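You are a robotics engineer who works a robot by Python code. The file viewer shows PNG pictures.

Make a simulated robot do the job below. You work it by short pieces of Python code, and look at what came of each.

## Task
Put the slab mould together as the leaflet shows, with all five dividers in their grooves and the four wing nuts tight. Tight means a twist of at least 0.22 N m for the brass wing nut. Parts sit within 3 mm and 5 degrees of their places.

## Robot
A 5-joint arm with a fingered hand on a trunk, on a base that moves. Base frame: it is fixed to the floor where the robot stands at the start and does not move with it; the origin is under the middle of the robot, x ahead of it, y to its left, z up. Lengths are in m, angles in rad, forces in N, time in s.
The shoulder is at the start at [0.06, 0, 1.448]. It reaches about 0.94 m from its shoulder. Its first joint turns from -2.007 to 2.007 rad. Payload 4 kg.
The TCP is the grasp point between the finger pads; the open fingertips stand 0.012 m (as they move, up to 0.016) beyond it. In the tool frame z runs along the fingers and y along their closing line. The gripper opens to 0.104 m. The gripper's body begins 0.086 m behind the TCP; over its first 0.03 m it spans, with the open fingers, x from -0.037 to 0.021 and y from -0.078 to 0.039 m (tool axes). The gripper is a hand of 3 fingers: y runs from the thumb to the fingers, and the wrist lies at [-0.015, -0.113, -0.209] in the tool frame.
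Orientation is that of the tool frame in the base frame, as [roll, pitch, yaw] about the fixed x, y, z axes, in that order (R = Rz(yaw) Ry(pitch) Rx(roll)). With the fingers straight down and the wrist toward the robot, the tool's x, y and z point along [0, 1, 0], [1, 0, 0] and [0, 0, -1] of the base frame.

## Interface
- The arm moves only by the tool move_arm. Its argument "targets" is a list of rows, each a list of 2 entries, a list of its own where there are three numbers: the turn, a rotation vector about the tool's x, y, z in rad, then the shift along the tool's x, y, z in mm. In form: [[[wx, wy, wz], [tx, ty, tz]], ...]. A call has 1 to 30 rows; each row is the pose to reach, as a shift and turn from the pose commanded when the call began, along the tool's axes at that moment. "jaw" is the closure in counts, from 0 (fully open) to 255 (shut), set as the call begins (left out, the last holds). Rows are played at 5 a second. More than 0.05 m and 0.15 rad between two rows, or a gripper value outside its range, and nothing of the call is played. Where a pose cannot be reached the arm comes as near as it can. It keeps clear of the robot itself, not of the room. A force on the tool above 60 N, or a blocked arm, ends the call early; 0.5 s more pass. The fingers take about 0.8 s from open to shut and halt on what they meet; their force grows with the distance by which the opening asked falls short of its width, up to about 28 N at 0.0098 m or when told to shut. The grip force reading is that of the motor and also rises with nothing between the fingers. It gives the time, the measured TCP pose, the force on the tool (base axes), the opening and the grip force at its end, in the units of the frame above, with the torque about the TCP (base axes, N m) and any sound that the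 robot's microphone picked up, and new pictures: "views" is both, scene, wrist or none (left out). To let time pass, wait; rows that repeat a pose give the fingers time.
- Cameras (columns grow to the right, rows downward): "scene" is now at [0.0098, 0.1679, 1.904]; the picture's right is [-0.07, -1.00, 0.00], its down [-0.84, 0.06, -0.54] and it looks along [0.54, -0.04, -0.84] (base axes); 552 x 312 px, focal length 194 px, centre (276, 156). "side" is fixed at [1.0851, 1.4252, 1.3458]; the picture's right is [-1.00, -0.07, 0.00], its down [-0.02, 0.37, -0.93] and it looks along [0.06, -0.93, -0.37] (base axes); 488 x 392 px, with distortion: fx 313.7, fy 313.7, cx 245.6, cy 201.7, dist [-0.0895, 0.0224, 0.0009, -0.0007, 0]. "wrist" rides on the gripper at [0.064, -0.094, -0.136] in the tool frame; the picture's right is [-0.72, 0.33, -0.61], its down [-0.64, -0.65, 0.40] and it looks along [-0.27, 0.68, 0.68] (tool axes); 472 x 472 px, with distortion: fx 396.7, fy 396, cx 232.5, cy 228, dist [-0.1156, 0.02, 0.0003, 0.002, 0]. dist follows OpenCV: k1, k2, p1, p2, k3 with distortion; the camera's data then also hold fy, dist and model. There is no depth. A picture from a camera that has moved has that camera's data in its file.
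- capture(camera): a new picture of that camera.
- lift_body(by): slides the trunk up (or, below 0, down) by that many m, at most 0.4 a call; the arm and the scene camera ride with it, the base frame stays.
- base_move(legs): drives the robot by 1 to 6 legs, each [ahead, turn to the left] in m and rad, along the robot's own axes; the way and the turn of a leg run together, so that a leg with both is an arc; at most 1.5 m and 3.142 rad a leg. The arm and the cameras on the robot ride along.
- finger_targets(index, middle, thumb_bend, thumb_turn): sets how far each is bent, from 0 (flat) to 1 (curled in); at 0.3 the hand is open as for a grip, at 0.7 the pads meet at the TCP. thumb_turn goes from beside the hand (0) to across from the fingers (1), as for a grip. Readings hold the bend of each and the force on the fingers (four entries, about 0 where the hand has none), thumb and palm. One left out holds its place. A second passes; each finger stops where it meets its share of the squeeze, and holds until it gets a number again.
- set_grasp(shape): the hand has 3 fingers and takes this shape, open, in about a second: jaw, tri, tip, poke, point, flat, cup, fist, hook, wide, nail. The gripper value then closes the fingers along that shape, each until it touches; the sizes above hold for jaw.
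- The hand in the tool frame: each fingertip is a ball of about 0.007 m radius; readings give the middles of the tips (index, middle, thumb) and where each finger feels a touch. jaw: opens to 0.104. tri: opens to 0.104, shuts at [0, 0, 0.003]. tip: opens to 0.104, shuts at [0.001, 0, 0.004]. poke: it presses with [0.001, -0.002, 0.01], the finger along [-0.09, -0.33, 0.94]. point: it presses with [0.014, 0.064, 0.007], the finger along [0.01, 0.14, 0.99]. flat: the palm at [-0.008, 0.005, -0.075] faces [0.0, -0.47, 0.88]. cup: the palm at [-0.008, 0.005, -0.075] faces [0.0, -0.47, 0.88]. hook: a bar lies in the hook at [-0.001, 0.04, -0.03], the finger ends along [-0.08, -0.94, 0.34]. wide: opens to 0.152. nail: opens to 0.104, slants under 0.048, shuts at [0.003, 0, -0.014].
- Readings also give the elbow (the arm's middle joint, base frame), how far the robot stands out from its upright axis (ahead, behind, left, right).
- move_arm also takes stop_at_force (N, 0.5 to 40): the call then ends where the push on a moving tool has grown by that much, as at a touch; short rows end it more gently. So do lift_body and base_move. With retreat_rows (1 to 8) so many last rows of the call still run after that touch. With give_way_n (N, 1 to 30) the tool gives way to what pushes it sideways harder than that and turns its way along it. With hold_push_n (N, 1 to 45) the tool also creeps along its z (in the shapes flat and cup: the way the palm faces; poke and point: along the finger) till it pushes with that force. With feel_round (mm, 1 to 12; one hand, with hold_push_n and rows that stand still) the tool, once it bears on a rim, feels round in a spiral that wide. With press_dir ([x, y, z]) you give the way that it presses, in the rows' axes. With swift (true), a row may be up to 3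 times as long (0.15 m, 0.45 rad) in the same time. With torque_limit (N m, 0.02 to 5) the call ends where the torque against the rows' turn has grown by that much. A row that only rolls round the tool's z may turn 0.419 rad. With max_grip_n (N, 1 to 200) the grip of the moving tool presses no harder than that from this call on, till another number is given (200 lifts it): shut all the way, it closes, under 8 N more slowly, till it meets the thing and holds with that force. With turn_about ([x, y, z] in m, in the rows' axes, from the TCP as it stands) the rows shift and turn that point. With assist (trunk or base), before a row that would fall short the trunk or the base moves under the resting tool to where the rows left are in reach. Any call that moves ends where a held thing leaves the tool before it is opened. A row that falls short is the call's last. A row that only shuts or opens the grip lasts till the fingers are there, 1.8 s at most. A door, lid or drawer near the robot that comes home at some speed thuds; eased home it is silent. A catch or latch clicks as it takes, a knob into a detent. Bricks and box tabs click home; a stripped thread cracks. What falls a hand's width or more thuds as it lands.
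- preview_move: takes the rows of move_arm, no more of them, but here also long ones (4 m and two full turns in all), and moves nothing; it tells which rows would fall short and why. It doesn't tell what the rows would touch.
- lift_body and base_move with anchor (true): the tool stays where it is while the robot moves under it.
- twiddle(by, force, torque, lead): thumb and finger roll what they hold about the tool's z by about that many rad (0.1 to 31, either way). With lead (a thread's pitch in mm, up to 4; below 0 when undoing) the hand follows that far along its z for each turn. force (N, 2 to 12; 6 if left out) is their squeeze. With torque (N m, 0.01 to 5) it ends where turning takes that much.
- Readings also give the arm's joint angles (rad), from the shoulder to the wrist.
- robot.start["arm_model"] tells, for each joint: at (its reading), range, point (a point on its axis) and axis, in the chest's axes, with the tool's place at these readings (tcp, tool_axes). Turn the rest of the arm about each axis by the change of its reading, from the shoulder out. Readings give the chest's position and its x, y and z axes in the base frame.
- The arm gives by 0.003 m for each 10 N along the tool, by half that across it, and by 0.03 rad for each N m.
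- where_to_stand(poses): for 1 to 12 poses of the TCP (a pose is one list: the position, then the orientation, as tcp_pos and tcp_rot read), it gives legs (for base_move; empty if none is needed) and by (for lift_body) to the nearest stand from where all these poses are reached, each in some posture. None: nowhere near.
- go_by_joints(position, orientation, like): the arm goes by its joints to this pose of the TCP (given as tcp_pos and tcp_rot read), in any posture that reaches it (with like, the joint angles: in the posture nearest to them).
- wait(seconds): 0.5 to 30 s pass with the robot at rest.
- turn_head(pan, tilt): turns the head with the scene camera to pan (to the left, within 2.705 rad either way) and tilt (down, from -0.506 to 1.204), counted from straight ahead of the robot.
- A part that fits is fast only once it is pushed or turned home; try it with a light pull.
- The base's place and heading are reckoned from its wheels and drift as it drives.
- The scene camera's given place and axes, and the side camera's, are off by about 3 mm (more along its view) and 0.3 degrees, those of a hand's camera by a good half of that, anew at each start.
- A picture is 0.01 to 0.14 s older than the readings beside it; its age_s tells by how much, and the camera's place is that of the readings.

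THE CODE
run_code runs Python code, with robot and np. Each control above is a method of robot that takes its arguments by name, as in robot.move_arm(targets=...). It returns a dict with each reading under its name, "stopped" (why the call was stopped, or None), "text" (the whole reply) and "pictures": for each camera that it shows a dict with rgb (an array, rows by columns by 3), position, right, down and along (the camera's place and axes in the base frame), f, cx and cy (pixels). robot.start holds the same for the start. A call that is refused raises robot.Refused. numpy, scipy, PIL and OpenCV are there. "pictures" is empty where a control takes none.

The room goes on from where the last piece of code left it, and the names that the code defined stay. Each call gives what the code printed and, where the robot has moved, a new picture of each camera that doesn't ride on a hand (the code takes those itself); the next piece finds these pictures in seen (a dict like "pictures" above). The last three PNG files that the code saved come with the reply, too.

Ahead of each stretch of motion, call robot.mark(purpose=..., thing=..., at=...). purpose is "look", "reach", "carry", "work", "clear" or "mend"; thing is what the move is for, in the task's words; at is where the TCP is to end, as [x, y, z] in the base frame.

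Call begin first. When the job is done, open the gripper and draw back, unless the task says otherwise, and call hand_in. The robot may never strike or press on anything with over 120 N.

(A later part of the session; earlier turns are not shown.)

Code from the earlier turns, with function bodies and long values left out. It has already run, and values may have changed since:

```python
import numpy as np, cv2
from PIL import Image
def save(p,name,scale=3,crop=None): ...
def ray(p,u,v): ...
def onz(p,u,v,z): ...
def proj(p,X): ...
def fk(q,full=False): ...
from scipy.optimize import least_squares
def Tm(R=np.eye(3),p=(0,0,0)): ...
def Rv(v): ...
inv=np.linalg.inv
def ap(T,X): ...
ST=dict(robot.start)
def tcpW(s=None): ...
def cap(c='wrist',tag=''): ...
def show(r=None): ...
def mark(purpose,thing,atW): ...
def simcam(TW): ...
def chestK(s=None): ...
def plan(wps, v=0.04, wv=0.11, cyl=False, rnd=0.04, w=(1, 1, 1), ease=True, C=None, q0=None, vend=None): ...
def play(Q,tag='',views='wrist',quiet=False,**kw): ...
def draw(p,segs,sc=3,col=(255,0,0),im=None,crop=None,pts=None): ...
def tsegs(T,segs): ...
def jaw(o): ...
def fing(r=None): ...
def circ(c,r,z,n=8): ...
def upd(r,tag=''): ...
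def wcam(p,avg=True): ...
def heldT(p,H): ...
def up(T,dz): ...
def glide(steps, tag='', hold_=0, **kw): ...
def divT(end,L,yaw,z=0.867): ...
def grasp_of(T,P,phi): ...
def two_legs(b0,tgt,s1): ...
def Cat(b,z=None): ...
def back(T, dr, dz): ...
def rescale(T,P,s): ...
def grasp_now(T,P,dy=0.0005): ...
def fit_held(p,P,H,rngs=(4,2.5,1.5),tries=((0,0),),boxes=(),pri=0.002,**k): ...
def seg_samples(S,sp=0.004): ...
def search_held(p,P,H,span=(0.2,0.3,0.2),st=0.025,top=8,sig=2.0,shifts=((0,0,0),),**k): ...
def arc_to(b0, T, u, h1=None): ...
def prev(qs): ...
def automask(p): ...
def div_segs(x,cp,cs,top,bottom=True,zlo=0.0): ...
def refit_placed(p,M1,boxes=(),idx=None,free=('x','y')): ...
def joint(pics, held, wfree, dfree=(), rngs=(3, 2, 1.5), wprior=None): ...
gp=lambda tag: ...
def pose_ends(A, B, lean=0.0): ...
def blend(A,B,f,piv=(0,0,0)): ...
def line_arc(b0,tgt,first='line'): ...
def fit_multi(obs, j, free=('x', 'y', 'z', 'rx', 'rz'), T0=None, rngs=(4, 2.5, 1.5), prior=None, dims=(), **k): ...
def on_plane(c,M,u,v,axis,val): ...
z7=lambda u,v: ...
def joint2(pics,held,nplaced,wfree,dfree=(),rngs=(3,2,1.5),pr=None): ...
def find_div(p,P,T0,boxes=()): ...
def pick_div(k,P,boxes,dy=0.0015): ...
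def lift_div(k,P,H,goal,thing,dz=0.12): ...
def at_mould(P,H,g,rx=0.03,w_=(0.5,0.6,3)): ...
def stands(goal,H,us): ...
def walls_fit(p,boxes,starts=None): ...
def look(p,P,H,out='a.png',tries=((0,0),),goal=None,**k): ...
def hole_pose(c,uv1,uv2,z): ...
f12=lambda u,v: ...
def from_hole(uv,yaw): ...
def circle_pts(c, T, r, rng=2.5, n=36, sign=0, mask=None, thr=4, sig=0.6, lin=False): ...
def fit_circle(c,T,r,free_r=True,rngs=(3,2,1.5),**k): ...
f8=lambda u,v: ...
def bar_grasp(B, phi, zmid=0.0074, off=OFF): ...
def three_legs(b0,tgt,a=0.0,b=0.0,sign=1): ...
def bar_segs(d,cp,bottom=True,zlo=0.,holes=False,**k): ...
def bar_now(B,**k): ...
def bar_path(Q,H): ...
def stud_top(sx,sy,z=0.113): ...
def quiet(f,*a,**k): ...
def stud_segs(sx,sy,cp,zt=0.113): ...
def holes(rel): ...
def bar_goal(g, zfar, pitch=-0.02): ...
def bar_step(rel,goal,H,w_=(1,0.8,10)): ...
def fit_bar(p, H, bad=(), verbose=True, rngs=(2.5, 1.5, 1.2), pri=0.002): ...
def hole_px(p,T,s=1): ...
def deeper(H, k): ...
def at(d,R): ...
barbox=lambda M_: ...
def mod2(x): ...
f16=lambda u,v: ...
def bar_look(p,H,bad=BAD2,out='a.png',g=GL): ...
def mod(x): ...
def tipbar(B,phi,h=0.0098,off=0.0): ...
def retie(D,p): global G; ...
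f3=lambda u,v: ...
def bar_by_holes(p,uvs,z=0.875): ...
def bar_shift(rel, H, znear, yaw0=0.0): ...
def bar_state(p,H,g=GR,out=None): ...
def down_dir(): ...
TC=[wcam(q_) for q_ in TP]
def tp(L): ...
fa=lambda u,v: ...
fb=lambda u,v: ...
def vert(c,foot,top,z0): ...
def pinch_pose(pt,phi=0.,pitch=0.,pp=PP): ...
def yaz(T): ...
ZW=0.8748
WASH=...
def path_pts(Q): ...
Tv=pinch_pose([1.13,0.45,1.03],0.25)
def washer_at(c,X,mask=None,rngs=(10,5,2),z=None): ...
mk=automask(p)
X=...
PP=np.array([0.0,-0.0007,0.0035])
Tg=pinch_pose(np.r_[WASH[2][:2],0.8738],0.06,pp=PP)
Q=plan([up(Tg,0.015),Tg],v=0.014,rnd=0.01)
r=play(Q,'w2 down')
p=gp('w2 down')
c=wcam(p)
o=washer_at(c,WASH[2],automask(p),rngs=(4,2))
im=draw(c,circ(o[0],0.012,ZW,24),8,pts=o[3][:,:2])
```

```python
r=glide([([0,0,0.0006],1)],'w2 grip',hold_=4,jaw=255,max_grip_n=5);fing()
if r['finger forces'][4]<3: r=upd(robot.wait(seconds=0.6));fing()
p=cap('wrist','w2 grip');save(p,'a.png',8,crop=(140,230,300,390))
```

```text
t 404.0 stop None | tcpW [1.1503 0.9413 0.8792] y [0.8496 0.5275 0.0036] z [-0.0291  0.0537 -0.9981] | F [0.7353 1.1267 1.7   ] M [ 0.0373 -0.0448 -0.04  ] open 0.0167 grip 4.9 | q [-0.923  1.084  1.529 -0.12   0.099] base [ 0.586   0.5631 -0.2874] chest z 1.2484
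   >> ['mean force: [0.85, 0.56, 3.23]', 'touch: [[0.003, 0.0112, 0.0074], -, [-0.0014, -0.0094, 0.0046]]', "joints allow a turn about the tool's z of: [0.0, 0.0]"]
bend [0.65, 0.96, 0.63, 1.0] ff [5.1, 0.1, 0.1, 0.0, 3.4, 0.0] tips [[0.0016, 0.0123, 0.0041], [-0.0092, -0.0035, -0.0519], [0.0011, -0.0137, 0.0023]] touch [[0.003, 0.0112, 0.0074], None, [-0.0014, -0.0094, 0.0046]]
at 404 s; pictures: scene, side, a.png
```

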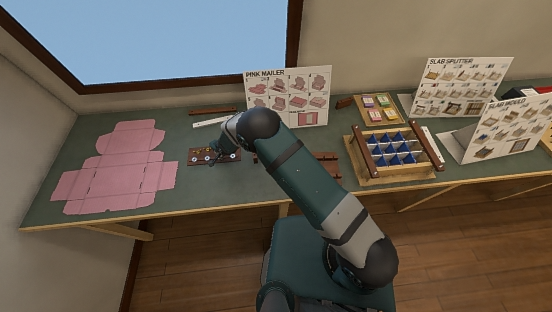

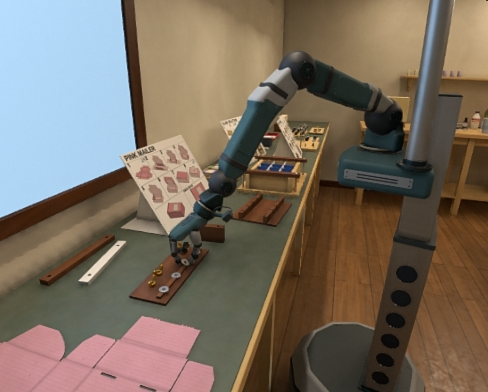

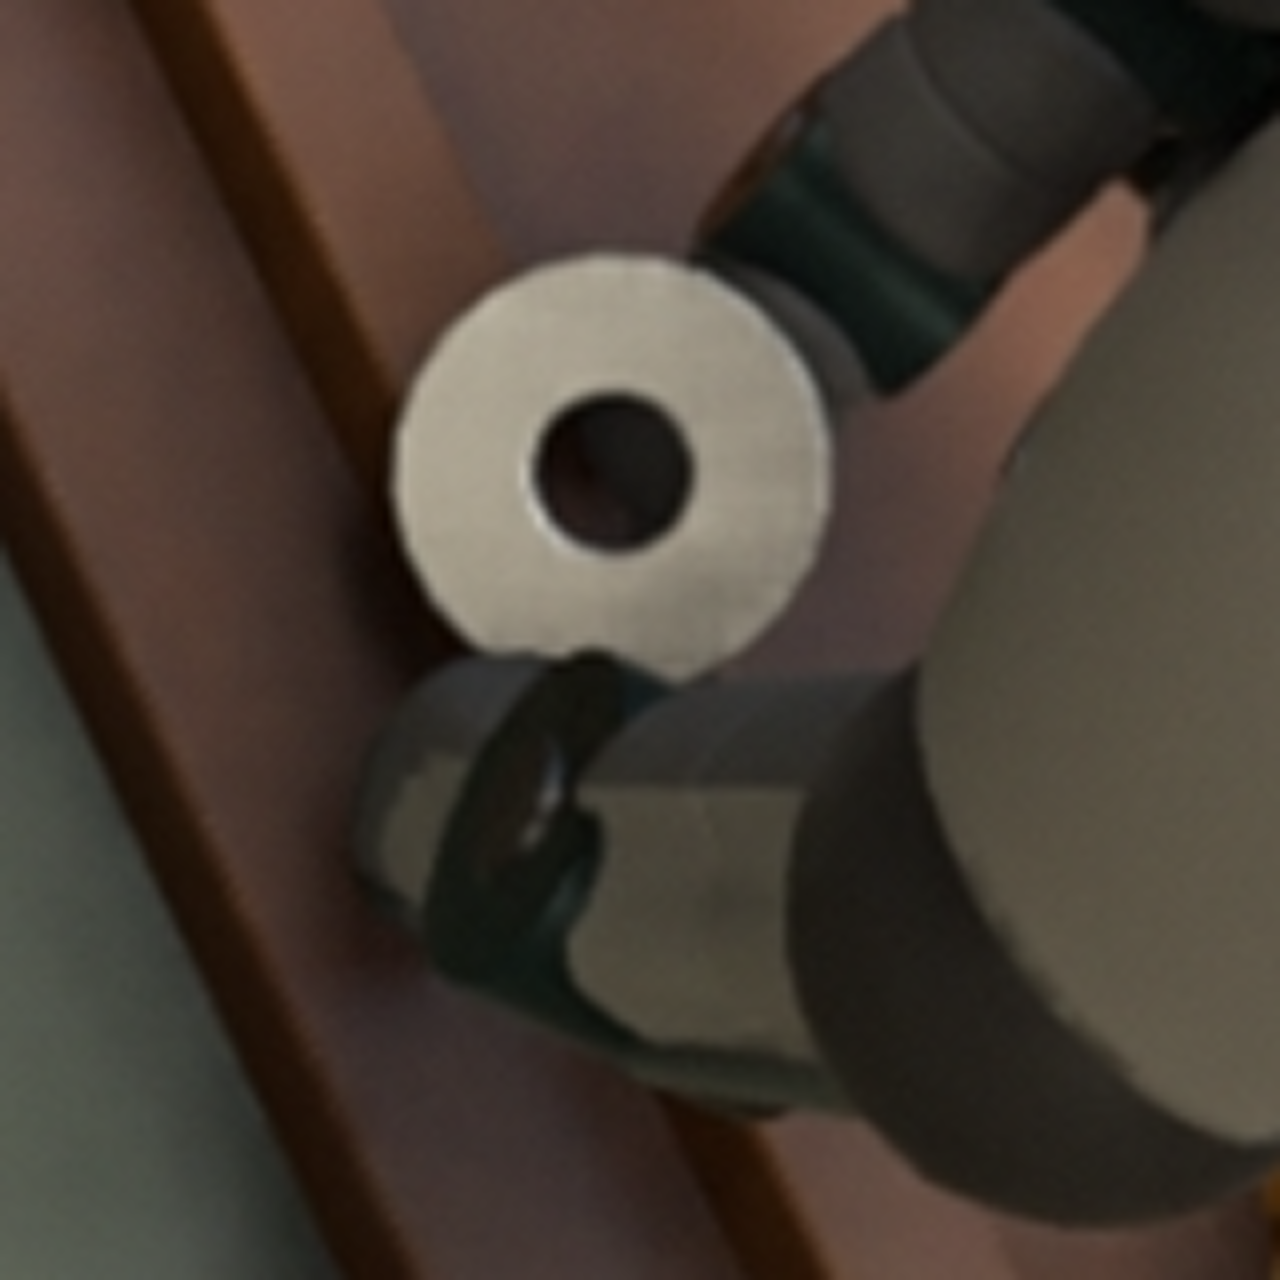

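```python
def fit_disc(c,T0,mask=None,rngs=(5,3,2),ro=0.01215,ri=0.0043,prior=None):
    # pose of a washer's top face from both rims
    T=T0.copy()
    for rng in rngs:
        Es=[circle_pts(c,T,ro,rng,n=60,sign=-1,mask=mask,thr=8),circle_pts(c,T,ri,rng,n=30,sign=1,mask=mask,thr=8)]
        def f(x):
            Tt=T@Tm(Rv([x[3],x[4],0]),x[:3]);r=[]
            for E,rad in zip(Es,(ro,ri)):
                if len(E): r.append((np.array([np.linalg.norm(on_plane(c,Tt,u,v,2,0)[:2]) for u,v in E[:,:2]])-rad)*2000)
            if prior is not None: r.append(prior(Tt))
            return np.concatenate(r)
        o=least_squares(f,np.zeros(5),loss='cauchy',f_scale=0.2,x_scale=[1e-3]*3+[0.05]*2,max_nfev=30);T=T@Tm(Rv([o.x[3],o.x[4],0]),o.x[:3])
    return T,np.median(np.abs(o.fun)),Es
c=wcam(p);o_,d_=ray(c,216.1,288.3);n=-d_;x_=np.cross([0,0,1],n);x_/=np.linalg.norm(x_);T0=Tm(np.stack([x_,np.cross(n,x_),n],1),o_+d_*0.175)
Tw,md,Es=fit_disc(c,T0);Tt=heldT(p,np.eye(4));print('centre',Tw[:3,3],'was',WASH[2],'normal',Tw[:3,2],md,'in tool',ap(inv(Tt),Tw[:3,3]),Tt[:3,:3].T@Tw[:3,2])
rim=ap(inv(Tt)@Tw,np.array([s[0] for s in circ((0,0),0.012,-0.001,24)]));print('lowest rim',ap(Tt,rim[np.argmax(rim[:,2])]),rim[np.argmax(rim[:,2])])
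for t in np.array(ST['fingertips'])[[0,2]]:
    q_=ap(inv(Tw)@Tt,t);print('tip in washer',q_,np.linalg.norm(q_[:2]))
save(cap('side','x'),'a.png',20,crop=(150,235,220,300))
```

```text
centre [1.1493 0.9487 0.8809] was [1.1492 0.9414 0.8748] normal [-0.6371  0.1162  0.762 ] 0.07494357814489053 in tool [ 0.0066  0.0028 -0.0009] [ 0.4803 -0.4769 -0.736 ]
lowest rim [1.141  0.9509 0.8723] [ 0.0122 -0.0031  0.008 ]
tip in washer [-0.002   0.0048 -0.0106] 0.00523975441255739
tip in washer [ 0.0128 -0.0118  0.0029] 0.01744764011176111
at 404 s; pictures: a.png
```

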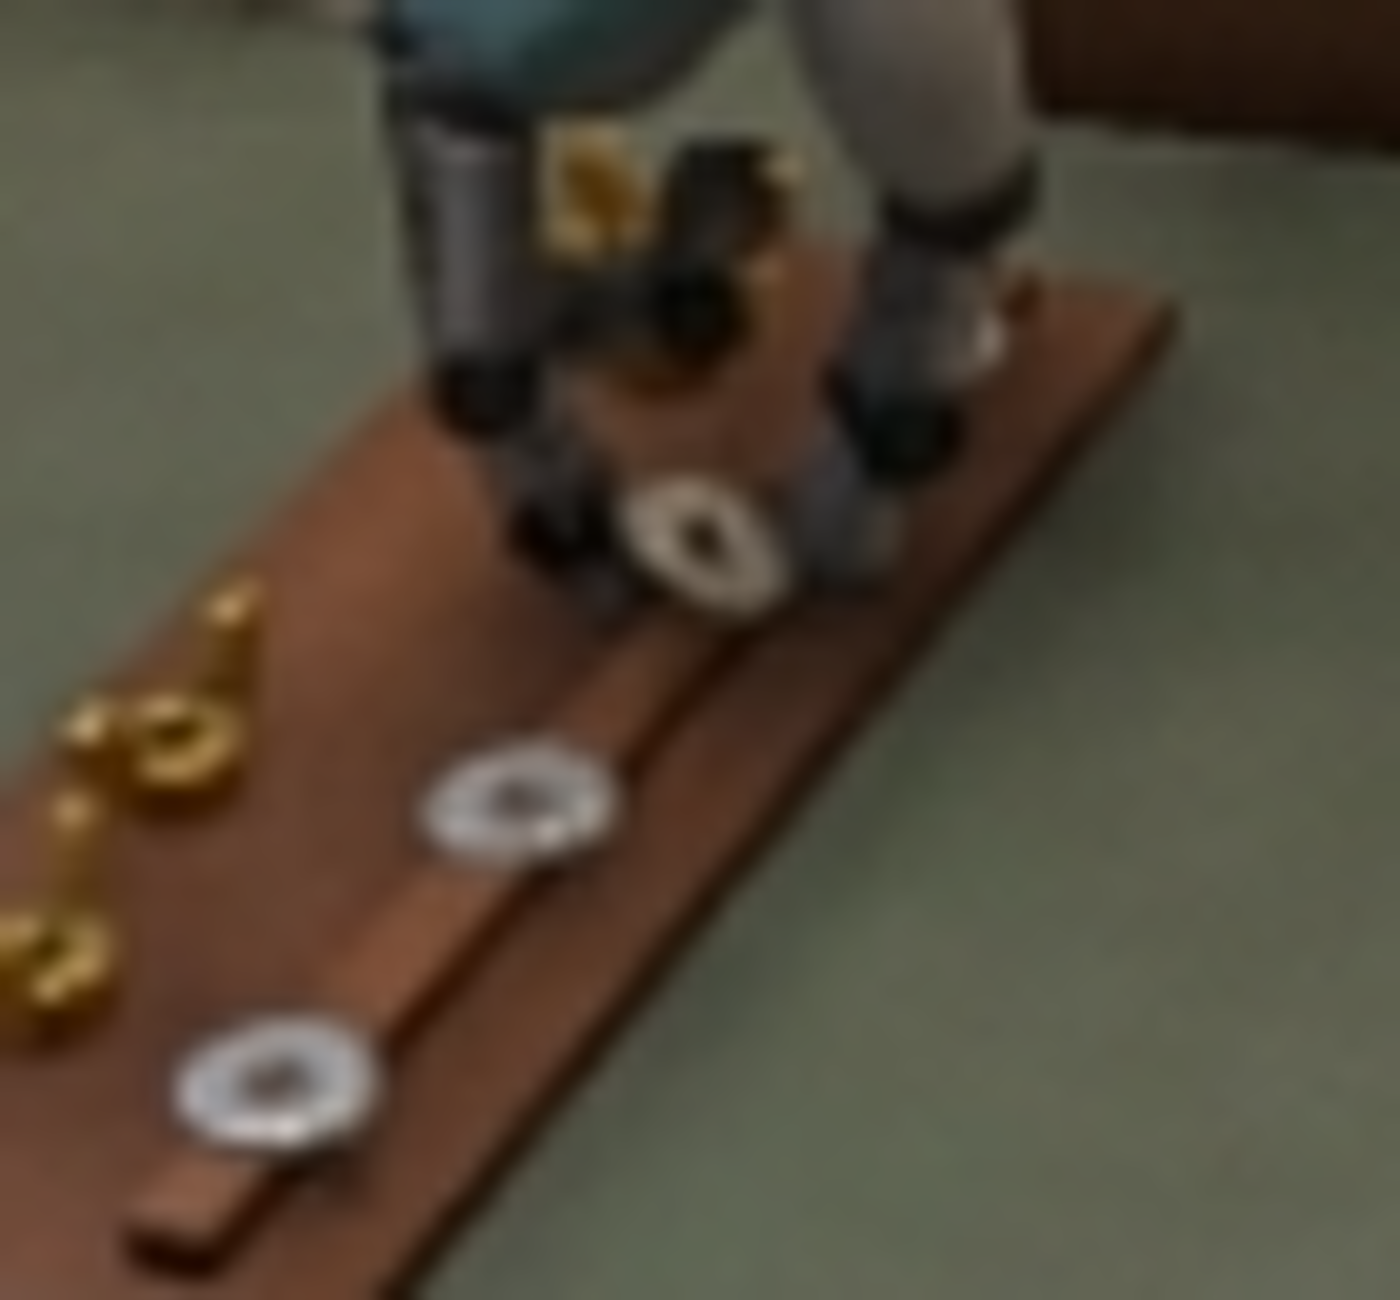

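```python
mark('mend','washer',tcpW()[:3,3])
r=upd(robot.finger_targets(index=0.56),'w2 index back');fing();show(r)
p=cap('wrist','w2 index back');save(p,'a.png',8,crop=(140,230,300,390))
```

```text
bend [0.64, 0.96, 0.64, 1.0] ff [1.3, 0.0, 0.0, 0.0, 1.8, 0.0] tips [[0.0013, 0.0153, 0.0034], [-0.0081, -0.0036, -0.0514], [0.0009, -0.014, 0.0034]] touch [[0.0049, 0.015, 0.0105], None, [0.0005, -0.0118, 0.0058]]
t 404.9 stop None | tcpW [1.1486 0.9408 0.8788] y [0.8495 0.5276 0.0016] z [-0.0308  0.0526 -0.9981] | F [-0.6236  0.1052  2.4   ] M [0.0068 0.0213 0.01  ] open 0.0146 grip 1.7 | q [-0.923  1.082  1.529 -0.119  0.099] base [ 0.586   0.5631 -0.2874] chest z 1.2484
at 405 s; pictures: scene, side, a.png
```

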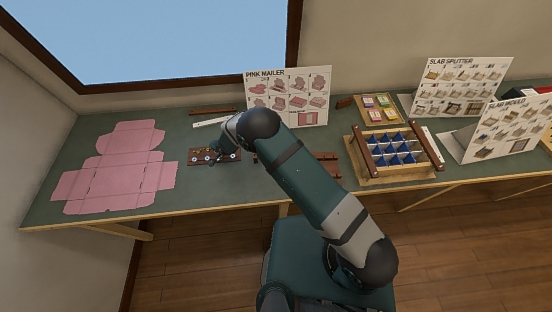

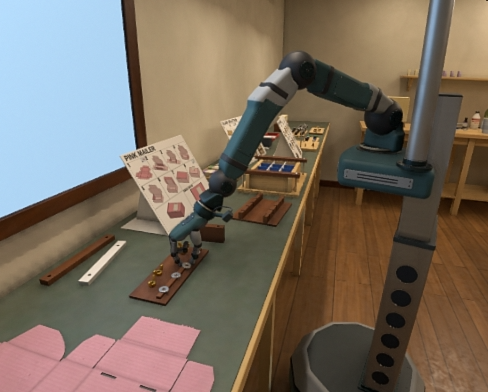

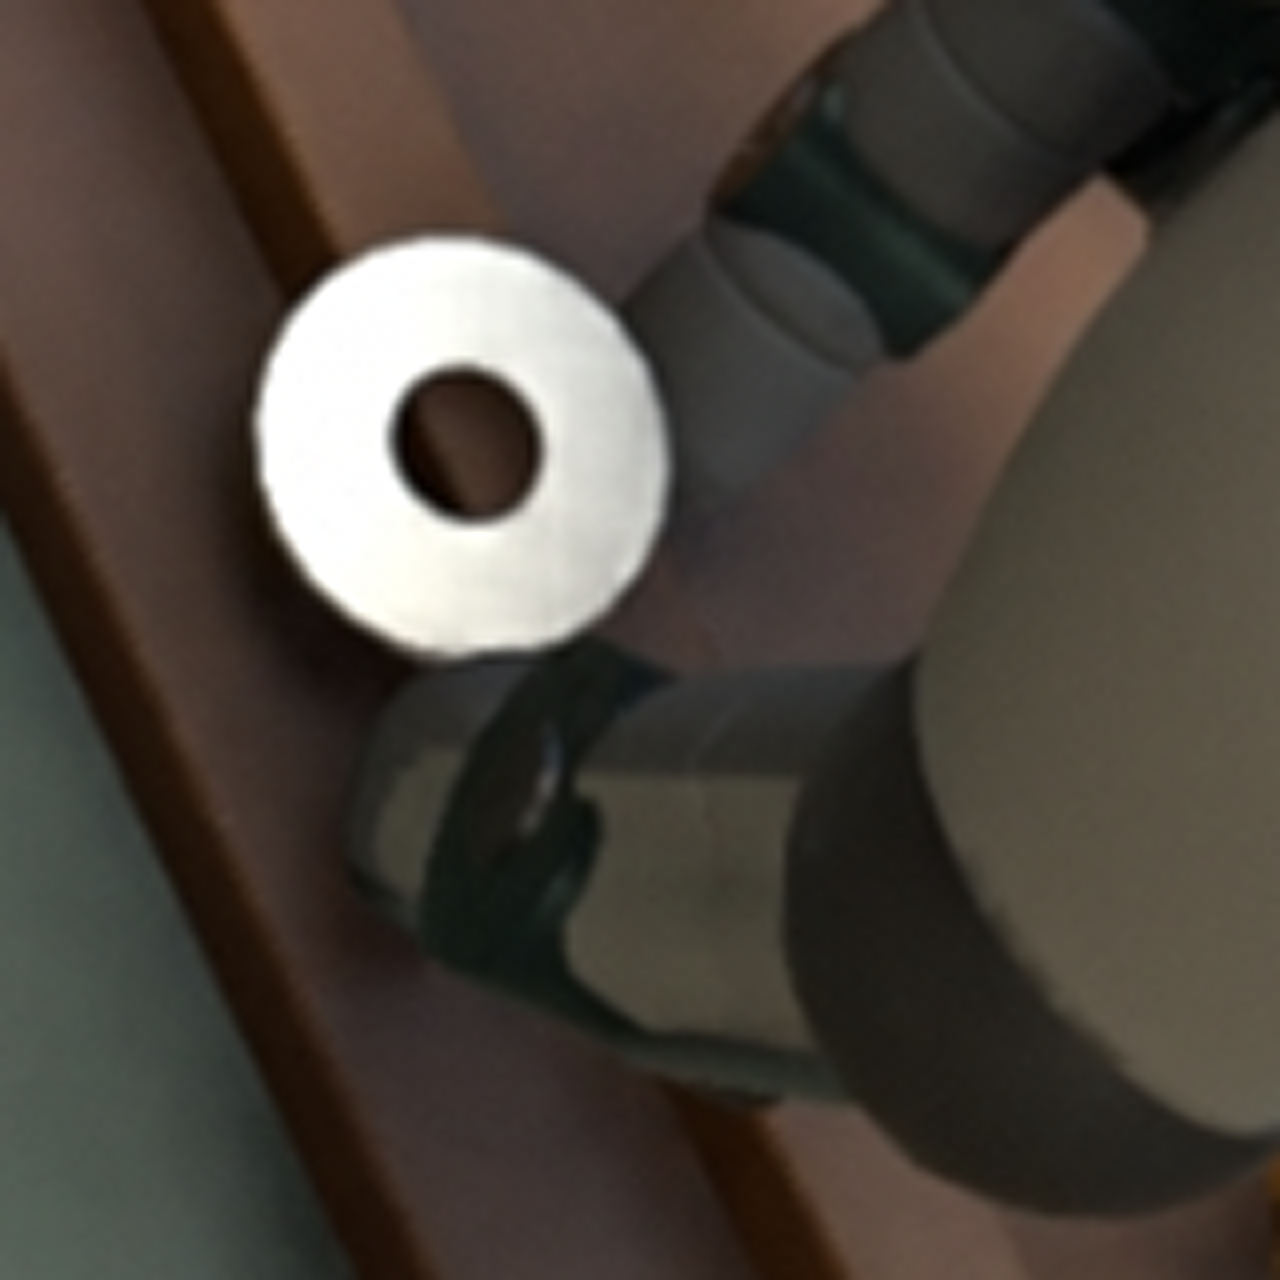

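```python
print(r['text'])
c=wcam(p);o_,d_=ray(c,140+463/8-.5,230+445/8-.5);T0=Tw.copy();T0[:3,3]=o_+d_*0.178
Tw,md,Es=fit_disc(c,T0);Tt=heldT(p,np.eye(4));print('centre',Tw[:3,3],'normal',Tw[:3,2],md,'in tool',ap(inv(Tt),Tw[:3,3]))
rim=ap(Tw,np.array([s[0] for s in circ((0,0),0.012,-0.002,36)]));print('lowest rim',rim[np.argmin(rim[:,2])],'highest',rim[np.argmax(rim[:,2])])
for t in np.array(ST['fingertips'])[[0,2]]:
    q_=ap(inv(Tw)@Tt,t);print('tip in washer',q_,np.linalg.norm(q_[:2]))
save(cap('side','x'),'a.png',20,crop=(150,235,220,300))
```

```text
time_s: 404.9
tcp_pos: [1.2577, 0.7031, 0.8788]
tcp_rot: [3.14, -0.061, 1.972]
wrist_force: [-0.6, 0.2, 2.4]
mean force: [-0.41, -0.17, 2.45]
wrist_torque: [0.01, 0.02, 0.01]
opening: 0.0146
grip_force: 1.7
shape: fingers
bend: [0.64, 0.96, 0.64, 1.0]
finger forces: [1.3, 0.0, 0.0, 0.0, 1.8, 0.0]
fingertips: [[0.0013, 0.0153, 0.0034], [-0.0081, -0.0036, -0.0514], [0.0009, -0.014, 0.0034]]
touch: [[0.0049, 0.015, 0.0105], -, [0.0005, -0.0118, 0.0058]]
joint angles: [-0.923, 1.082, 0.0, 1.529, 0.0, -0.119, 0.099]
elbow: [0.9779, 0.5331, 1.3744]
trunk travel left (down, up): [-0.762, 0.228]
robot x, y, heading: [0.6437, 0.4165, -0.442]
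stands out: [0.482, 0.286, 0.564, 0.326]
chest position: [0.6418, 0.4156, 1.2484]
chest axes: [[0.9039, -0.4276, 0.0001], [0.4276, 0.9039, 0.0], [-0.0001, 0.0001, 1.0]]
head pan, tilt: [0.15, 1.049]
centre [1.1447 0.9536 0.8743] normal [-0.8067 -0.1077  0.581 ] 0.1842376909525177 in tool [0.0125 0.0027 0.0058]
lowest rim [1.1394 0.953  0.8633] highest [1.1532 0.9547 0.8829]
tip in washer [ 0.0051  0.0108 -0.0121] 0.011978775390077294
tip in washer [ 0.0176 -0.0046  0.0094] 0.018197392919705558
at 405 s; pictures: a.png
```

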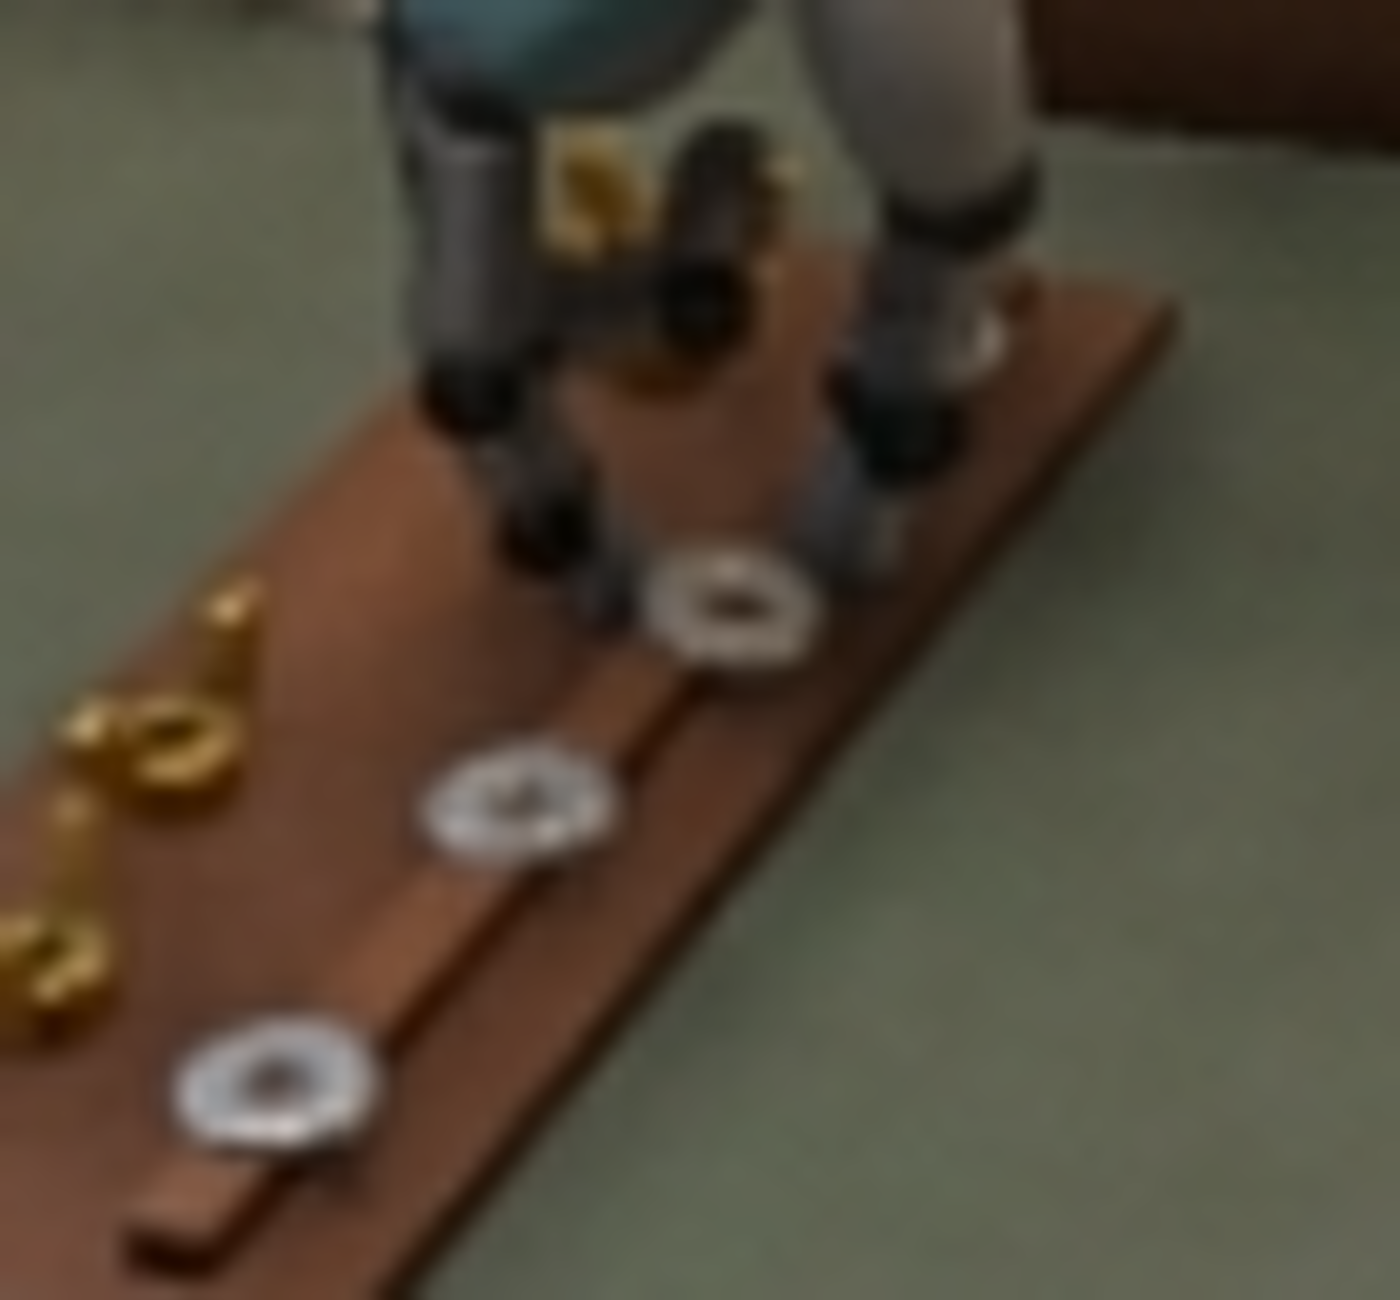

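```python
T0=Tm(Rv([0,-0.35,0]),Tw[:3,3])
Tw,md,Es=fit_disc(c,T0);print('centre',Tw[:3,3],'normal',Tw[:3,2],md,'in tool',ap(inv(Tt),Tw[:3,3]))
rim=ap(Tw,np.array([s[0] for s in circ((0,0),0.012,-0.002,36)]));print('lowest rim',rim[np.argmin(rim[:,2])],'highest',rim[np.argmax(rim[:,2])])
for t in np.array(ST['fingertips'])[[0,2]]:
    q_=ap(inv(Tw)@Tt,t);print('tip in washer',q_,np.linalg.norm(q_[:2]),ap(Tt,t))
im=draw(c,tsegs(Tw,circ((0,0),0.012,0,24)+circ((0,0),0.0043,0,24)),8)
rl=lambda du,z:(np.array([1.1492+du-0.022*0.03,0.91,z]),np.array([1.1492+du+0.022*0.05,0.99,z]))
im=draw(c,[rl(-0.006,0.8733),rl(0.006,0.8733),rl(-0.006,0.8673)],8,col=(0,255,0),im=im)
Image.fromarray(im[230*8:390*8,140*8:300*8]).save('a.png')
```

```text
centre [1.145  0.9536 0.874 ] normal [-0.2478  0.0047  0.9688] 0.10439284690871159 in tool [0.0123 0.0029 0.006 ]
lowest rim [1.1338 0.9536 0.8691] highest [1.1571 0.9536 0.8751]
tip in washer [ 0.0164 -0.0029 -0.0022] 0.016624650634118218 [1.1614 0.9506 0.876 ]
tip in washer [-0.0076 -0.0188  0.0038] 0.020230201910036147 [1.1367 0.9348 0.8759]
at 405 s; pictures: a.png
```

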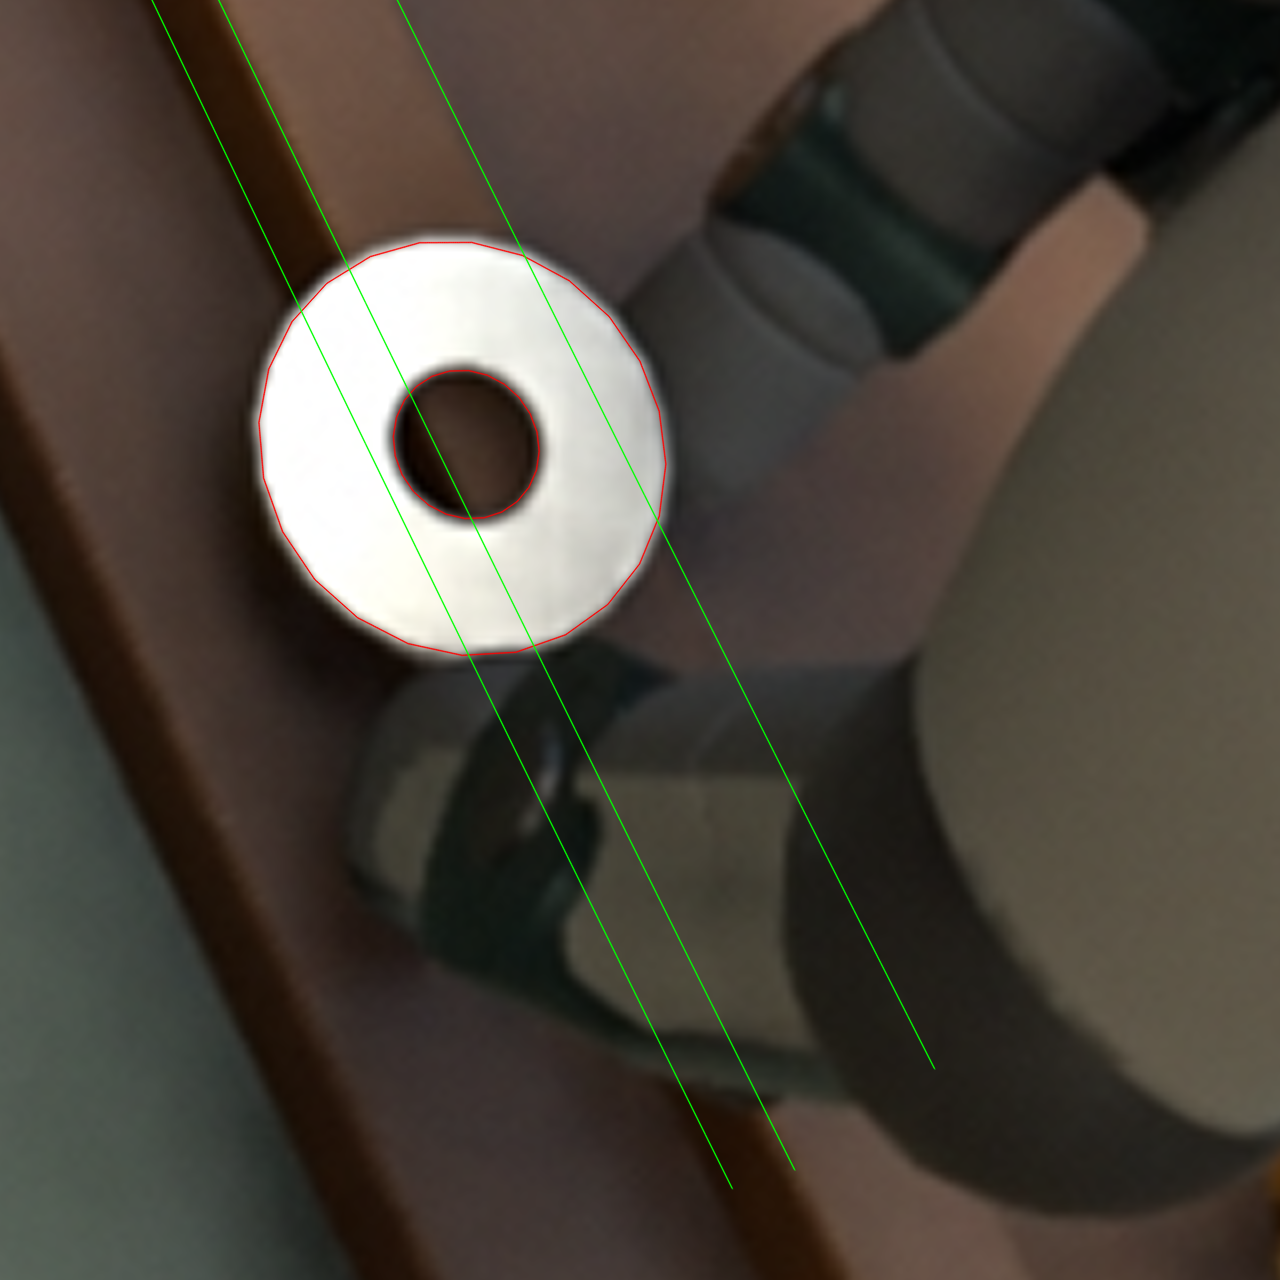

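```python
r=glide([([0,0,0.001],1),([0,0,0.001],3),([0,0,0.012],2),([-0.004,0.004,0.05],3)],'w2 let go',jaw=jaw(0.038));fing()
r=upd(robot.set_grasp(shape='nail'),'nail');fing()
p=cap('wrist','nail open');save(p,'a.png',3)
```

```text
t 407.1 stop None | tcpW [1.1453 0.9463 0.9297] y [0.848  0.5301 0.0026] z [-0.0317  0.0556 -0.9979] | F [ 1.2935 -0.5068  0.    ] M [-0.0151 -0.0327 -0.01  ] open 0.0381 grip 0.0 | q [-0.932  0.965  1.59  -0.063  0.106] base [ 0.586   0.5631 -0.2874] chest z 1.2484
   >> ["joints allow a turn about the tool's z of: [0.0, 0.0]"]
bend [0.55, 0.93, 0.55, 1.0] ff [0.0, 0.0, 0.0, 0.0, 0.0, 0.1] tips [[0.0, 0.0259, 0.0039], [-0.0077, -0.0041, -0.0484], [-0.0001, -0.0269, 0.0024]] touch None
bend [0.32, 0.93, 0.35, 0.98] ff [0.0, 0.0, 0.0, 0.1, 0.0, 0.0] tips [[-0.0004, 0.0566, 0.0018], [-0.0083, -0.004, -0.0471], [0.0004, -0.0588, 0.0022]] touch None
at 408 s; pictures: scene, side, a.png
```

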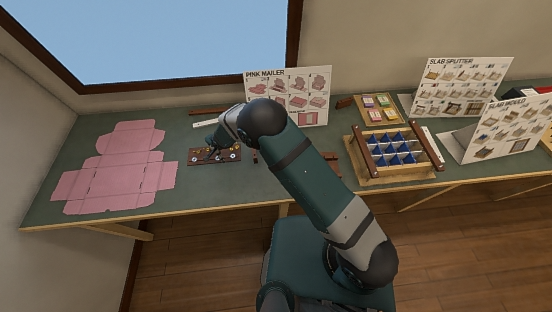

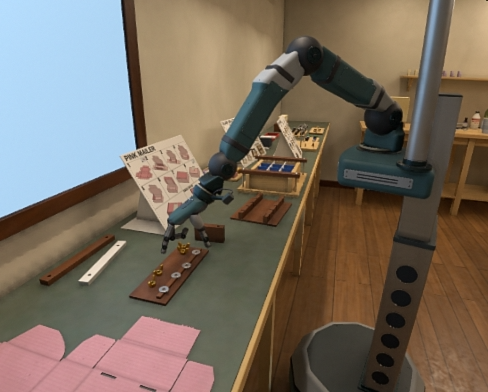

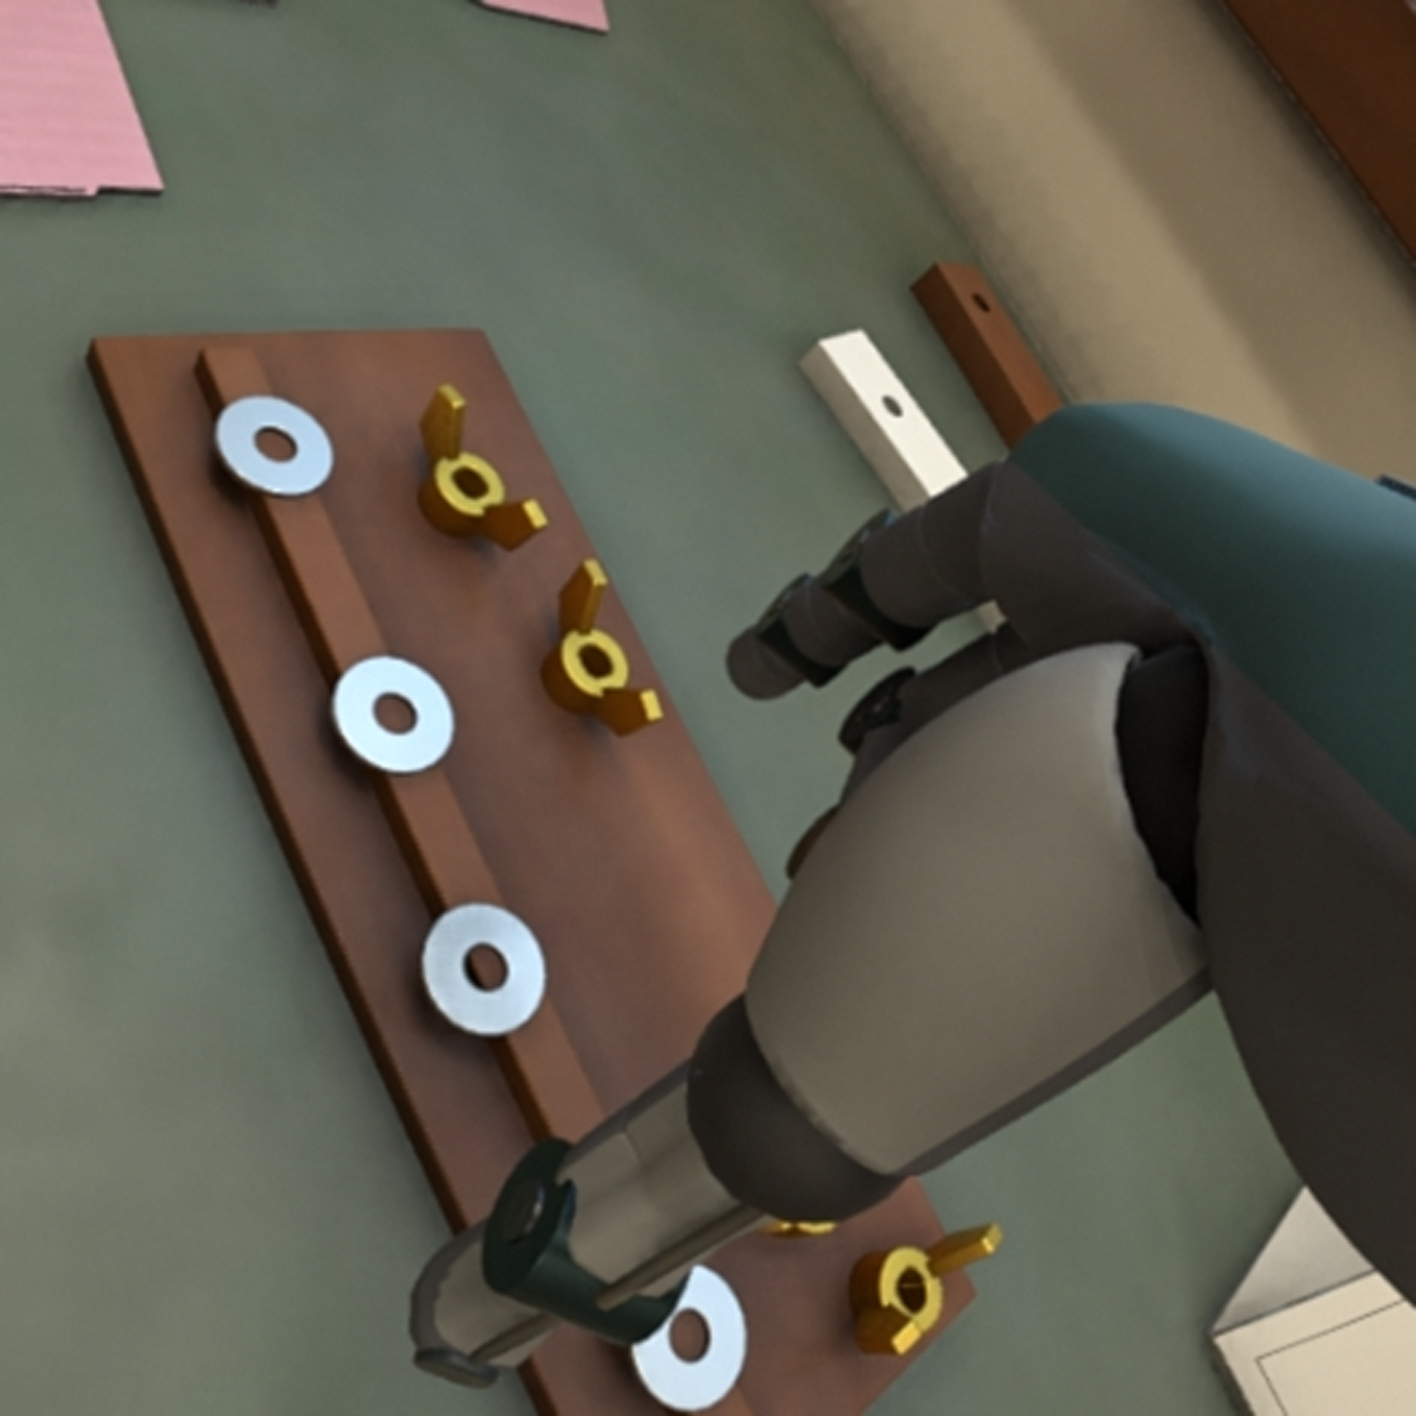

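```python
c=wcam(p);o=washer_at(c,onz(c,*f3(485,968),ZW),None,rngs=(4,2));print(o[:3]);WASH[2]=o[0].copy()
print([washer_at(c,WASH[k],None,rngs=(4,2))[0]-WASH[k] for k in(0,1)])
mark('reach','washer',WASH[2])
Th=pinch_pose(np.r_[WASH[2][:2],0.8738+0.03],0.0,pp=np.array([0.002,0,0.0035]))
r=play(plan([Th],v=0.008)+[]*0,'nail hover',jaw=jaw(0.034));fing()
r=upd(robot.wait(seconds=0.5)) if abs(r['opening']-0.034)>0.006 else r
p=cap('wrist','nail hover');c=simcam(np.eye(4));im=cv2.resize(p['rgb'],None,fx=8,fy=8,interpolation=cv2.INTER_CUBIC)
for uv in proj(c,np.array(ST['fingertips'])): cv2.circle(im,tuple((uv*8+3.5).astype(int)),5,(255,0,0),-1)
Image.fromarray(im[220*8:400*8,140*8:320*8]).save('a.png')
ps=cap('side','x');ps['rgb']=np.mean([robot.capture(camera='side')['pictures']['side']['rgb'].astype(float) for _ in range(4)],0).round().astype(np.uint8)
save(np.clip(255*(ps['rgb']/255.)**0.6,0,255).astype(np.uint8),'b.png',24,crop=(155,220,210,275))
```

```text
(array([1.1447, 0.954 , 0.8748]), np.float64(0.01212255528882566), np.float64(5.193696670031597e-05))
[array([0.0008, 0.0016, 0.    ]), array([0.0006, 0.0012, 0.    ])]
t 410.0 stop None | tcpW [1.1456 0.9527 0.9064] y [0.7919 0.6106 0.0046] z [ 0.0024  0.0044 -1.    ] | F [0.4632 0.2746 0.4   ] M [ 0.0068  0.0213 -0.02  ] open 0.0351 grip 0.2 | q [-0.944  1.023  1.546 -0.077  0.002] base [ 0.586   0.5631 -0.2874] chest z 1.2484
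   >> ["joints allow a turn about the tool's z of: [0.0, 0.0]"]
bend [0.69, 0.93, 0.46, 1.0] ff [0.0, 0.1, 0.1, 0.0, 0.0, 0.0] tips [[0.0022, 0.0235, -0.0129], [-0.0091, -0.0045, -0.0487], [0.0013, -0.0258, -0.0143]] touch None
at 410 s; pictures: scene, side, a.png, b.png
```

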